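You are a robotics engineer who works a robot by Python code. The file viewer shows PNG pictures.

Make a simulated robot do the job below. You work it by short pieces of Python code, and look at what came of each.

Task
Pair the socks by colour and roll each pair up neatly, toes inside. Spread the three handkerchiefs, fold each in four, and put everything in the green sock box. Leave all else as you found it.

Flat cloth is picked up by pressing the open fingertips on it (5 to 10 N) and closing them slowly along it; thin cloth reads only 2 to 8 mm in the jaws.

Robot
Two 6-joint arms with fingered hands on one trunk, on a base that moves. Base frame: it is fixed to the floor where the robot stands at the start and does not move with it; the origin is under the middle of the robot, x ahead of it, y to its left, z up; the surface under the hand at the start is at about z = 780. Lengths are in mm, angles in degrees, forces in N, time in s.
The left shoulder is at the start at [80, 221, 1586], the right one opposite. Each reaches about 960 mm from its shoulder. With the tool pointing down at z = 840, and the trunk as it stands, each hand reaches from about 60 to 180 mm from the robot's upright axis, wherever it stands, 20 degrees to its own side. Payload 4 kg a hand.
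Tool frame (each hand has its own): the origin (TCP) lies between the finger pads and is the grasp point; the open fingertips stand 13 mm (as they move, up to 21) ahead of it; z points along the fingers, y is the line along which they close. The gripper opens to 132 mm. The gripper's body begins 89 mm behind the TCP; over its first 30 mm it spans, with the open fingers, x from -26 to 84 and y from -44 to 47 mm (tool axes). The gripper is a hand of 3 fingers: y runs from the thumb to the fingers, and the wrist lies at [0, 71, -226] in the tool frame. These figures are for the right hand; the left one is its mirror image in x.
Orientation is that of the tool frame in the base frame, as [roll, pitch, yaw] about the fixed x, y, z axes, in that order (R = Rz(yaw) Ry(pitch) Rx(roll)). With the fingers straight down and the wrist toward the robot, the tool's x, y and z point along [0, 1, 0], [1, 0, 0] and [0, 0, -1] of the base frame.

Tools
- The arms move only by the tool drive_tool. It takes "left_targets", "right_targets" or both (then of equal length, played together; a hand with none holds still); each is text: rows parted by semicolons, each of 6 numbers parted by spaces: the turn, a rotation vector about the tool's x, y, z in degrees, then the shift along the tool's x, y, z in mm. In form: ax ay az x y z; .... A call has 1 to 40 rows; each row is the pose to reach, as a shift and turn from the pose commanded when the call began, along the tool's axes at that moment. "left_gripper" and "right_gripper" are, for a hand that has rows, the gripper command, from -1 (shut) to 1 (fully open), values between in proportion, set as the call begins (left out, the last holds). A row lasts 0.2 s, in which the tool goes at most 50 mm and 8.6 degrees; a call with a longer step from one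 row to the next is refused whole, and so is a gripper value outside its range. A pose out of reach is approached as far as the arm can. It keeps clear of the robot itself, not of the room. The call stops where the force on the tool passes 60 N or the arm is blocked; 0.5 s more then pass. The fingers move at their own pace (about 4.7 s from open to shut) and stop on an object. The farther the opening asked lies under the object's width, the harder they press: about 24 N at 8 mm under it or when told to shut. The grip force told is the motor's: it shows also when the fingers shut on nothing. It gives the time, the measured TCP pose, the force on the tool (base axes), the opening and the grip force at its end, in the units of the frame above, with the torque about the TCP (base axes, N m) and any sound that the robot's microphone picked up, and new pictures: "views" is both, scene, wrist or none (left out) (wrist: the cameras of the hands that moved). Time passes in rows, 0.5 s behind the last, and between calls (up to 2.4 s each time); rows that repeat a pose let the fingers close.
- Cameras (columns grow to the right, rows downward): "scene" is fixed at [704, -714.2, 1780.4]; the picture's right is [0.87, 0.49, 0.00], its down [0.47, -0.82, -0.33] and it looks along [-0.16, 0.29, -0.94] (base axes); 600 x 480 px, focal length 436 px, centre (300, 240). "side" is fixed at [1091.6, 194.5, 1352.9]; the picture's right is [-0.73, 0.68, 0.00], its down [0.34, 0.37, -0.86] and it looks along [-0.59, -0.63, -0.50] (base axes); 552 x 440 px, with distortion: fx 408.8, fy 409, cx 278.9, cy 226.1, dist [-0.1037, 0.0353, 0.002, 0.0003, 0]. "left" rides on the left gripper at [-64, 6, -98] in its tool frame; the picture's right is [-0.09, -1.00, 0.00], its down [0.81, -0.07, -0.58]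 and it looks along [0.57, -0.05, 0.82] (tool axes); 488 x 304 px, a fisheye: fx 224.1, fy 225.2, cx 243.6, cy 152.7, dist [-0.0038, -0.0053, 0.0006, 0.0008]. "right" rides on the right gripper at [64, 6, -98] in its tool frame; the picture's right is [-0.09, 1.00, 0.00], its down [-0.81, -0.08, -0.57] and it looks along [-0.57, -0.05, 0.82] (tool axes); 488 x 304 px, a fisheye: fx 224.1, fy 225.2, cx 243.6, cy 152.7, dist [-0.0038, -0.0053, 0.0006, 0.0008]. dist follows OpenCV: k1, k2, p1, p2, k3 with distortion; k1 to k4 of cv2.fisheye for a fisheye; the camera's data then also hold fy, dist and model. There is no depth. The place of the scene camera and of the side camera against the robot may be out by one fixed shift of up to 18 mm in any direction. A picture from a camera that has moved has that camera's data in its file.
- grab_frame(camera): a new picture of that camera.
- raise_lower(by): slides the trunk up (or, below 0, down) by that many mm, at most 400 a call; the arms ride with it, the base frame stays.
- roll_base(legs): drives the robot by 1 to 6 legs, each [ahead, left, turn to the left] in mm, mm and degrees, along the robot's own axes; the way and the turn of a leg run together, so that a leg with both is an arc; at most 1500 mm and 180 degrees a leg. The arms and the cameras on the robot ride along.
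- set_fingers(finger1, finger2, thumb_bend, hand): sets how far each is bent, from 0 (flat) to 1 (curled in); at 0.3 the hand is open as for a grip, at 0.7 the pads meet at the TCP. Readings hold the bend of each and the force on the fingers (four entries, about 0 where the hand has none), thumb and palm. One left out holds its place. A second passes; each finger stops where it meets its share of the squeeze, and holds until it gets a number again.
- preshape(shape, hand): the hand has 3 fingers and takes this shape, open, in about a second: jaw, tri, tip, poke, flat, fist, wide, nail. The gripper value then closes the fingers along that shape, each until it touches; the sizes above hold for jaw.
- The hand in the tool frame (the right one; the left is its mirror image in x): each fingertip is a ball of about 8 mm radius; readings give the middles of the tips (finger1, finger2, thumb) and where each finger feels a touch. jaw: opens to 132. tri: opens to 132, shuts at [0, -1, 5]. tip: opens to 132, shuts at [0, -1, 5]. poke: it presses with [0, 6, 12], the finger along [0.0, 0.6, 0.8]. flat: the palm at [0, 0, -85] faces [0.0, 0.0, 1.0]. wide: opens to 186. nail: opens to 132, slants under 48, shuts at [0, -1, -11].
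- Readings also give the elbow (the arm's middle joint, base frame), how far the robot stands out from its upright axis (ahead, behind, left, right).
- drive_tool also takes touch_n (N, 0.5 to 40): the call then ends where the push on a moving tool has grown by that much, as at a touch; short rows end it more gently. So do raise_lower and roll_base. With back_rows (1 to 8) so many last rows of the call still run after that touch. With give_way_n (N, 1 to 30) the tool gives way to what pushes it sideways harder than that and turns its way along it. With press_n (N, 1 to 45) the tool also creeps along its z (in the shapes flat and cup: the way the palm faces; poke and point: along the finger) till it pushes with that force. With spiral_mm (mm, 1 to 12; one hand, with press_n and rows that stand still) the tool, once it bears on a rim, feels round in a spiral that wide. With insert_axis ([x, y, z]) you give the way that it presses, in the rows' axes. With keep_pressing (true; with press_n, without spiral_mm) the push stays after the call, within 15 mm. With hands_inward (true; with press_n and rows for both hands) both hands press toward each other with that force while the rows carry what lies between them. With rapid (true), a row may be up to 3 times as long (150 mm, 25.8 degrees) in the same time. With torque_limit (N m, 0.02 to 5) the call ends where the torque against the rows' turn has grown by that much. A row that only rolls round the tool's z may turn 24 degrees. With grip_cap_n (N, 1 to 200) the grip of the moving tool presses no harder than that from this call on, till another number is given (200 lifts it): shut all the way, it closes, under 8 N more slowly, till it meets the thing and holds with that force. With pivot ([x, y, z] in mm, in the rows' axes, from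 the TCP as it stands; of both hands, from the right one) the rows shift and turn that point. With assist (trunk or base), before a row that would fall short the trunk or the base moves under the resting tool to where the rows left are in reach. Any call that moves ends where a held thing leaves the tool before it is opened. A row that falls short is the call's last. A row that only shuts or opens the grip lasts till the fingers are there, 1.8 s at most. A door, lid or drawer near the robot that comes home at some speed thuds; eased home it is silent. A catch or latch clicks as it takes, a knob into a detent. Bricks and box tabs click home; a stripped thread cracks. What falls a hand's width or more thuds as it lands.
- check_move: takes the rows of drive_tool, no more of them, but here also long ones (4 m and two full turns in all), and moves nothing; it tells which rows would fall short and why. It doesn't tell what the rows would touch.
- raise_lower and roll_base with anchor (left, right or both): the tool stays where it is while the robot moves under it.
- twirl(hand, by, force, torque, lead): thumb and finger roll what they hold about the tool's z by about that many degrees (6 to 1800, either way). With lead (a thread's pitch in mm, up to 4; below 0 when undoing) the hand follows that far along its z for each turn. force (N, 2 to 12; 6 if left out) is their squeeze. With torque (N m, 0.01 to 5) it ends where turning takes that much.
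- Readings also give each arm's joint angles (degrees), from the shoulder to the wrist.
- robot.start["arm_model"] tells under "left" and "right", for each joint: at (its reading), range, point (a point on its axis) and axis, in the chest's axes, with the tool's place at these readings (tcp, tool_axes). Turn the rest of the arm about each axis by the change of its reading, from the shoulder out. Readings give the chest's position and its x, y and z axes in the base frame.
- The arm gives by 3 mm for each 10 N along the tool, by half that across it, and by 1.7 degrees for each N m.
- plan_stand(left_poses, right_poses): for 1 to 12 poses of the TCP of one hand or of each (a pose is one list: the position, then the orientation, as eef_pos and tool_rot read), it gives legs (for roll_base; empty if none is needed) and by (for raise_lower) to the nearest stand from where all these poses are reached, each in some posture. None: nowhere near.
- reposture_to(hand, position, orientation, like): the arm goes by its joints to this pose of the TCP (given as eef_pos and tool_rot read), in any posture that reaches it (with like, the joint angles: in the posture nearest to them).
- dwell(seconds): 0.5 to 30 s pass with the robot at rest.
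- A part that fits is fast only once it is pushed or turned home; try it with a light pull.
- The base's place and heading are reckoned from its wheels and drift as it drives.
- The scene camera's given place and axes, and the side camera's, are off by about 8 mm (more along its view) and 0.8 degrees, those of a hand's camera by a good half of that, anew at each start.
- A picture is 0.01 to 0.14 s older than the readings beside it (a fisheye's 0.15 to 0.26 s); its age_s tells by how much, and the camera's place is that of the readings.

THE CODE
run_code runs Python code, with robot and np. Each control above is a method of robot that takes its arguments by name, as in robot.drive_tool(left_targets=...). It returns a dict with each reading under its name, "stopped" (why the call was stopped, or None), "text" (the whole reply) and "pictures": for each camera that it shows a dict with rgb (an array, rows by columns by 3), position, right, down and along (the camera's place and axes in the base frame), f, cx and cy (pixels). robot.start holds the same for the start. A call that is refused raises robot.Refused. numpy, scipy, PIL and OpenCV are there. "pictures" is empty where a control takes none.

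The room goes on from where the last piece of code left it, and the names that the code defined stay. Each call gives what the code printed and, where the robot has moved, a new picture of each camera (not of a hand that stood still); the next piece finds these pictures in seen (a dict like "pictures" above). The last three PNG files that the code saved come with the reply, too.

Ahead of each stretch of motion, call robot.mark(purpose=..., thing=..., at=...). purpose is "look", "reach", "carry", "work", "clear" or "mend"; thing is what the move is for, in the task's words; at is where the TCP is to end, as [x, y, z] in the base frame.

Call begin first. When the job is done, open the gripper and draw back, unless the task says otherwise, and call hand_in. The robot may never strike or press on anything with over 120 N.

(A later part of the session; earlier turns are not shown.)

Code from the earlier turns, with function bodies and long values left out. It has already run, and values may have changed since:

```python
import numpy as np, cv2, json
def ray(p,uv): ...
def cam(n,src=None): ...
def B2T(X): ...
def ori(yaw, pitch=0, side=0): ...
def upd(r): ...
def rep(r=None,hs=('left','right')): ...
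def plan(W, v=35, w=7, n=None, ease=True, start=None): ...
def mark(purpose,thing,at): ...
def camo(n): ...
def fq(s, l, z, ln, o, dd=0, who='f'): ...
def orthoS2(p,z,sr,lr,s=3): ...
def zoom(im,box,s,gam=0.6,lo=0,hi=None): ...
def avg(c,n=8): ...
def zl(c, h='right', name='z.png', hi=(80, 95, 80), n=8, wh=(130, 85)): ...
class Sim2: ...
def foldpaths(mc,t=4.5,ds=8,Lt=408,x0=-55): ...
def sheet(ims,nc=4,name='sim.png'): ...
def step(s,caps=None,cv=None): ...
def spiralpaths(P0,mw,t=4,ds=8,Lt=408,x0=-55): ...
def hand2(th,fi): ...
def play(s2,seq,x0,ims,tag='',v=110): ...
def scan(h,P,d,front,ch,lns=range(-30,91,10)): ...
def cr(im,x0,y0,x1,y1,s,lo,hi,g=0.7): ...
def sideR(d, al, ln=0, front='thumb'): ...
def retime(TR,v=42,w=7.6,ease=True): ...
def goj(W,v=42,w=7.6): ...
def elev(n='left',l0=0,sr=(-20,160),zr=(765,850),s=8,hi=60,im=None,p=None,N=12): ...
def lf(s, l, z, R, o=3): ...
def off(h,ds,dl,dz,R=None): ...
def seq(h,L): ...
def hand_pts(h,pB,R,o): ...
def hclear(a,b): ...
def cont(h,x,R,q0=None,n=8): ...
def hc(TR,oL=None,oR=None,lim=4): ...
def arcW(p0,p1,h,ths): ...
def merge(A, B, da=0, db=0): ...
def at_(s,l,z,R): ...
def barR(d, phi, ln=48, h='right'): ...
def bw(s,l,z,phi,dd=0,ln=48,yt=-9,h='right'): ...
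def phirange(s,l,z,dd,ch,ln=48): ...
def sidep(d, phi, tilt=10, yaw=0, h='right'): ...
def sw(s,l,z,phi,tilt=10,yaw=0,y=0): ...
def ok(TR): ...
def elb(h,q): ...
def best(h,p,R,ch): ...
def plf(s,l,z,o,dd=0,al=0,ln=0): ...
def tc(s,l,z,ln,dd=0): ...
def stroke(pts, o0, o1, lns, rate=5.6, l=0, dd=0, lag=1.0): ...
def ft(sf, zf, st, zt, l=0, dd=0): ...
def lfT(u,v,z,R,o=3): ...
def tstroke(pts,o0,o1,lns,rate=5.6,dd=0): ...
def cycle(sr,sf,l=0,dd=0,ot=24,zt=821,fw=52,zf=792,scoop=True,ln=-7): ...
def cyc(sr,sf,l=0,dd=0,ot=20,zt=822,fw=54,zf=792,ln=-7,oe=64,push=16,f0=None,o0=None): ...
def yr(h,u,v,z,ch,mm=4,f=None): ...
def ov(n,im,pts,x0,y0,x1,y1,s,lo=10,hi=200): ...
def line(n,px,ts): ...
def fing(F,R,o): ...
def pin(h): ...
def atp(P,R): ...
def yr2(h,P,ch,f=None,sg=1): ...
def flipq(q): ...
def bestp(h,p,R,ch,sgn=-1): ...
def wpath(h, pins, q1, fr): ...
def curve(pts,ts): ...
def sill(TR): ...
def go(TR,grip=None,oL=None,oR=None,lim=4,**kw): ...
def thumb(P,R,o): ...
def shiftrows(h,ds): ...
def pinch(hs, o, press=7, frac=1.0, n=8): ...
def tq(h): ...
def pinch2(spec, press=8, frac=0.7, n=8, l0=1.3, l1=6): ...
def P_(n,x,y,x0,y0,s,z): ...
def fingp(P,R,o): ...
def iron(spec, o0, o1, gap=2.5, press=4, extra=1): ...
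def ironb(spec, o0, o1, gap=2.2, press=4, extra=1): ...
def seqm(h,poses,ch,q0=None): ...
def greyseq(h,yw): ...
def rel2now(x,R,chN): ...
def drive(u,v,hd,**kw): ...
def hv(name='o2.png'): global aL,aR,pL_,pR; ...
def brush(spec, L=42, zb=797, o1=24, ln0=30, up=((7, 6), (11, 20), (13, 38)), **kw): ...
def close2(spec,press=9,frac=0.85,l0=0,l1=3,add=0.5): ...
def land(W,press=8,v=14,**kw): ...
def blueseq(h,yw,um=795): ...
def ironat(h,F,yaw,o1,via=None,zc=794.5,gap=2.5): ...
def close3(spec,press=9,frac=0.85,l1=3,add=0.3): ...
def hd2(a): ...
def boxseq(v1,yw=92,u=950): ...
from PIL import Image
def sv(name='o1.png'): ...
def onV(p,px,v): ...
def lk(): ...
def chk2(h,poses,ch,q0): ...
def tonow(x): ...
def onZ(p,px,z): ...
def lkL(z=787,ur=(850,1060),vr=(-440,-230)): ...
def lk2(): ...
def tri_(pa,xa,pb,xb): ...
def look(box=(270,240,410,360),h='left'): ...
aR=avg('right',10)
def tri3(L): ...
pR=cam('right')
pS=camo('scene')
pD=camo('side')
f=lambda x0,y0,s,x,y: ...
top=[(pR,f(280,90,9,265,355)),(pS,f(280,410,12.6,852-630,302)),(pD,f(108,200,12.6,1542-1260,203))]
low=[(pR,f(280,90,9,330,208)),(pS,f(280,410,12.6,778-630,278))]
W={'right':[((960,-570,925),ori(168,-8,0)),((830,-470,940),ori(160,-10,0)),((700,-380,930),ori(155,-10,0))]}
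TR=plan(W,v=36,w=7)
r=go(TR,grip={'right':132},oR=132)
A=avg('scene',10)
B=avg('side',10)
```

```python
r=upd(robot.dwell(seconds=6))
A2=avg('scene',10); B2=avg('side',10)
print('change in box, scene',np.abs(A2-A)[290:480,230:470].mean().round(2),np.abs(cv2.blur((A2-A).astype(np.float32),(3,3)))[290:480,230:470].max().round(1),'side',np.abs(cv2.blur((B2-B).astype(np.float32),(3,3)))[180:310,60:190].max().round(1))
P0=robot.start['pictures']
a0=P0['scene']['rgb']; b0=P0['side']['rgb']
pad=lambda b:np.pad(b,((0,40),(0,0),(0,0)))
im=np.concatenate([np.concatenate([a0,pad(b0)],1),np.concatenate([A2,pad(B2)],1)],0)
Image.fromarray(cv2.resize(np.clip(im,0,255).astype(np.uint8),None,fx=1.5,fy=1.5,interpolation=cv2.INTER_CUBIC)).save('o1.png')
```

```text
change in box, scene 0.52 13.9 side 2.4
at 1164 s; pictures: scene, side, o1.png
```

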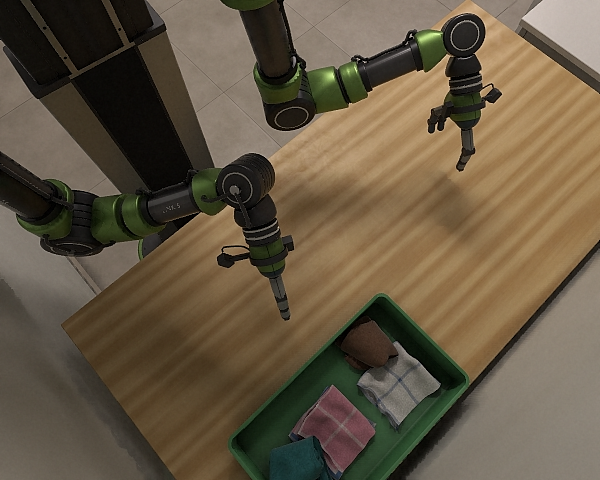

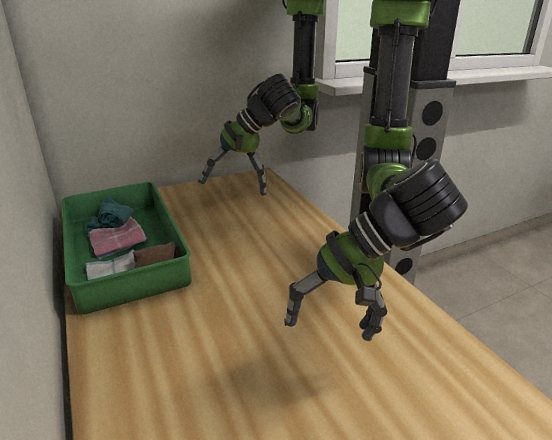

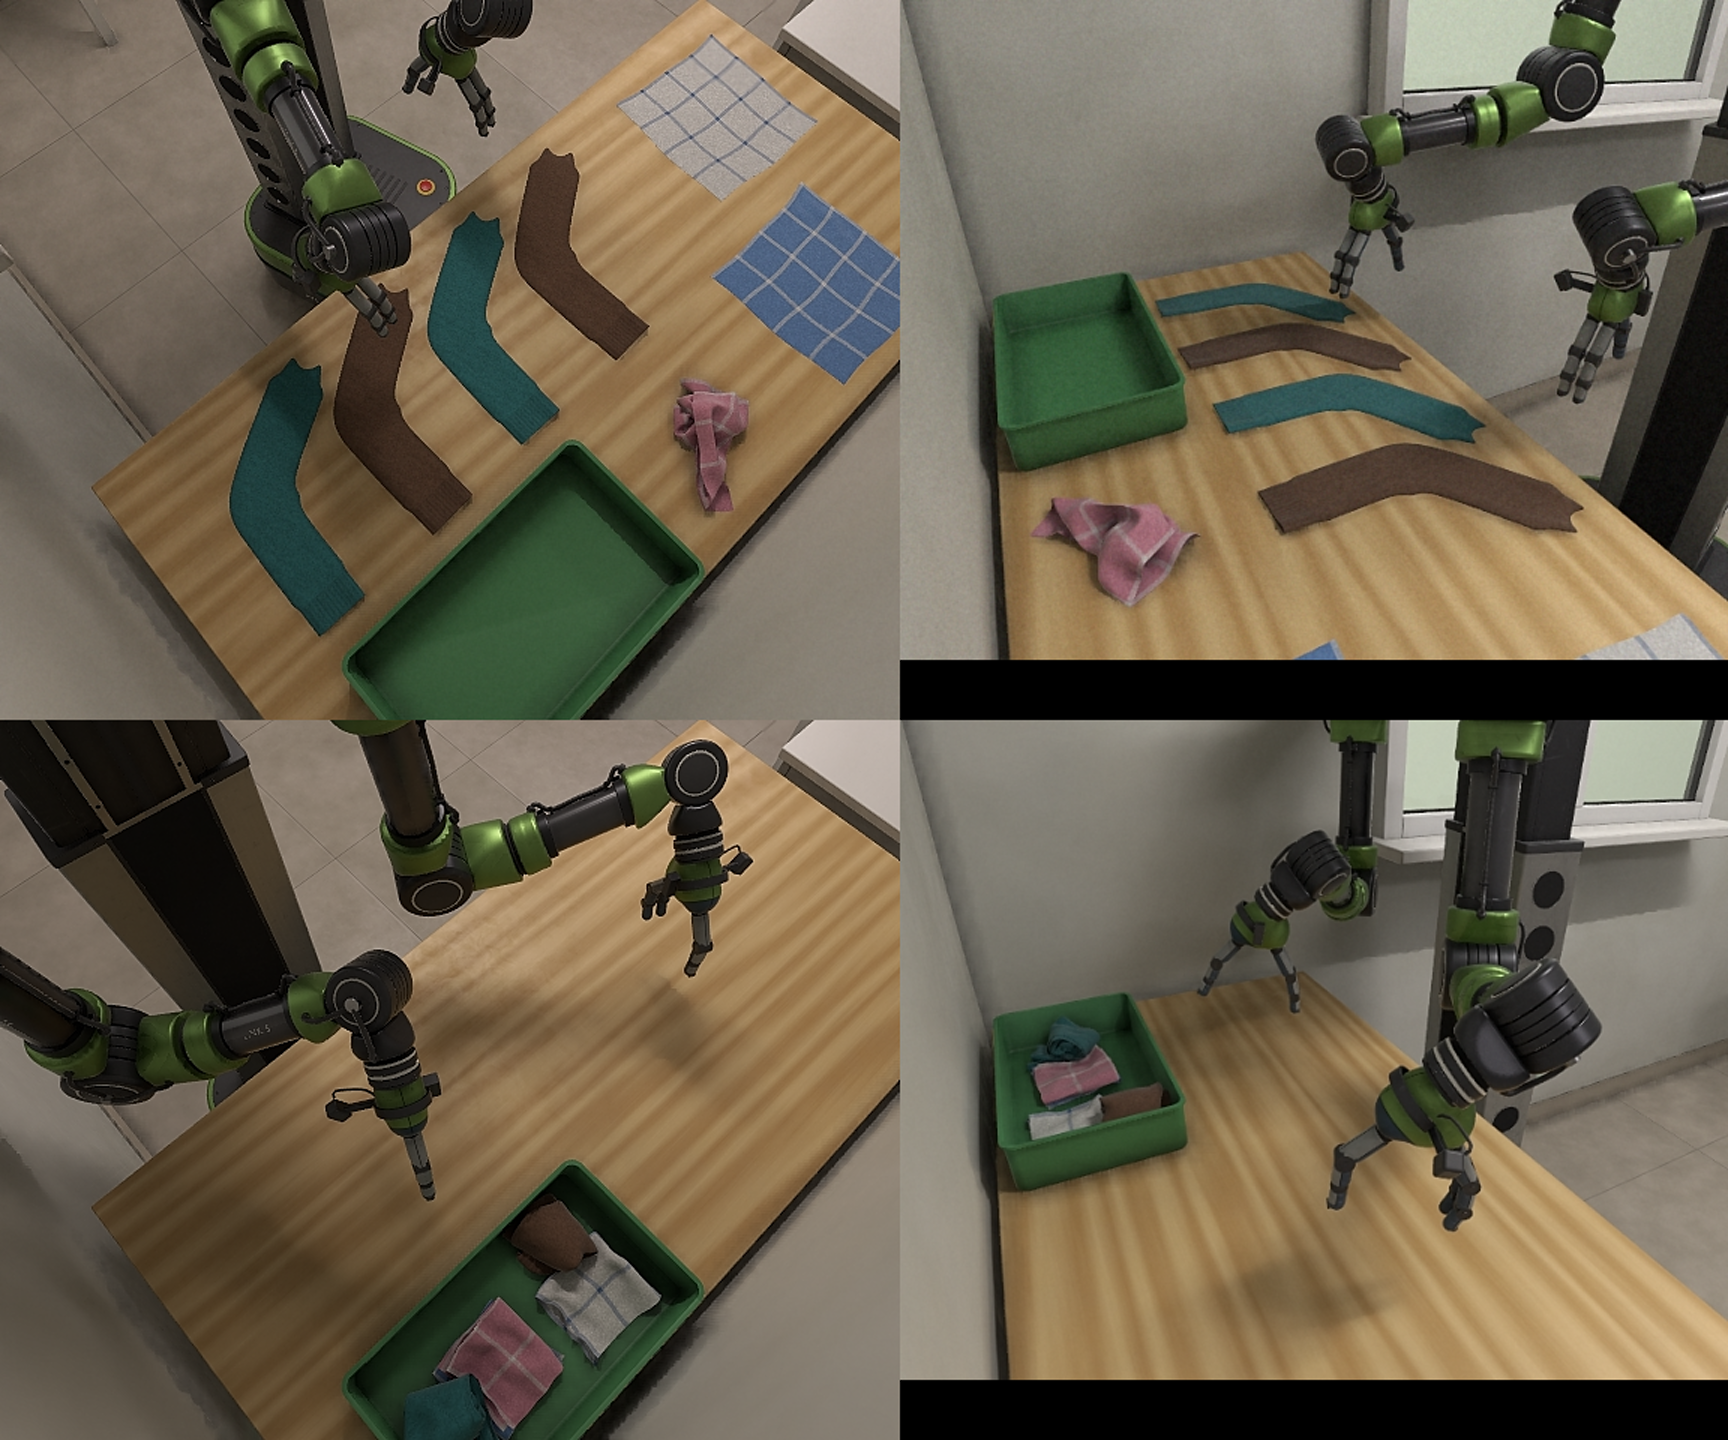

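Request:
hand_in()

```text
Handed in.
```

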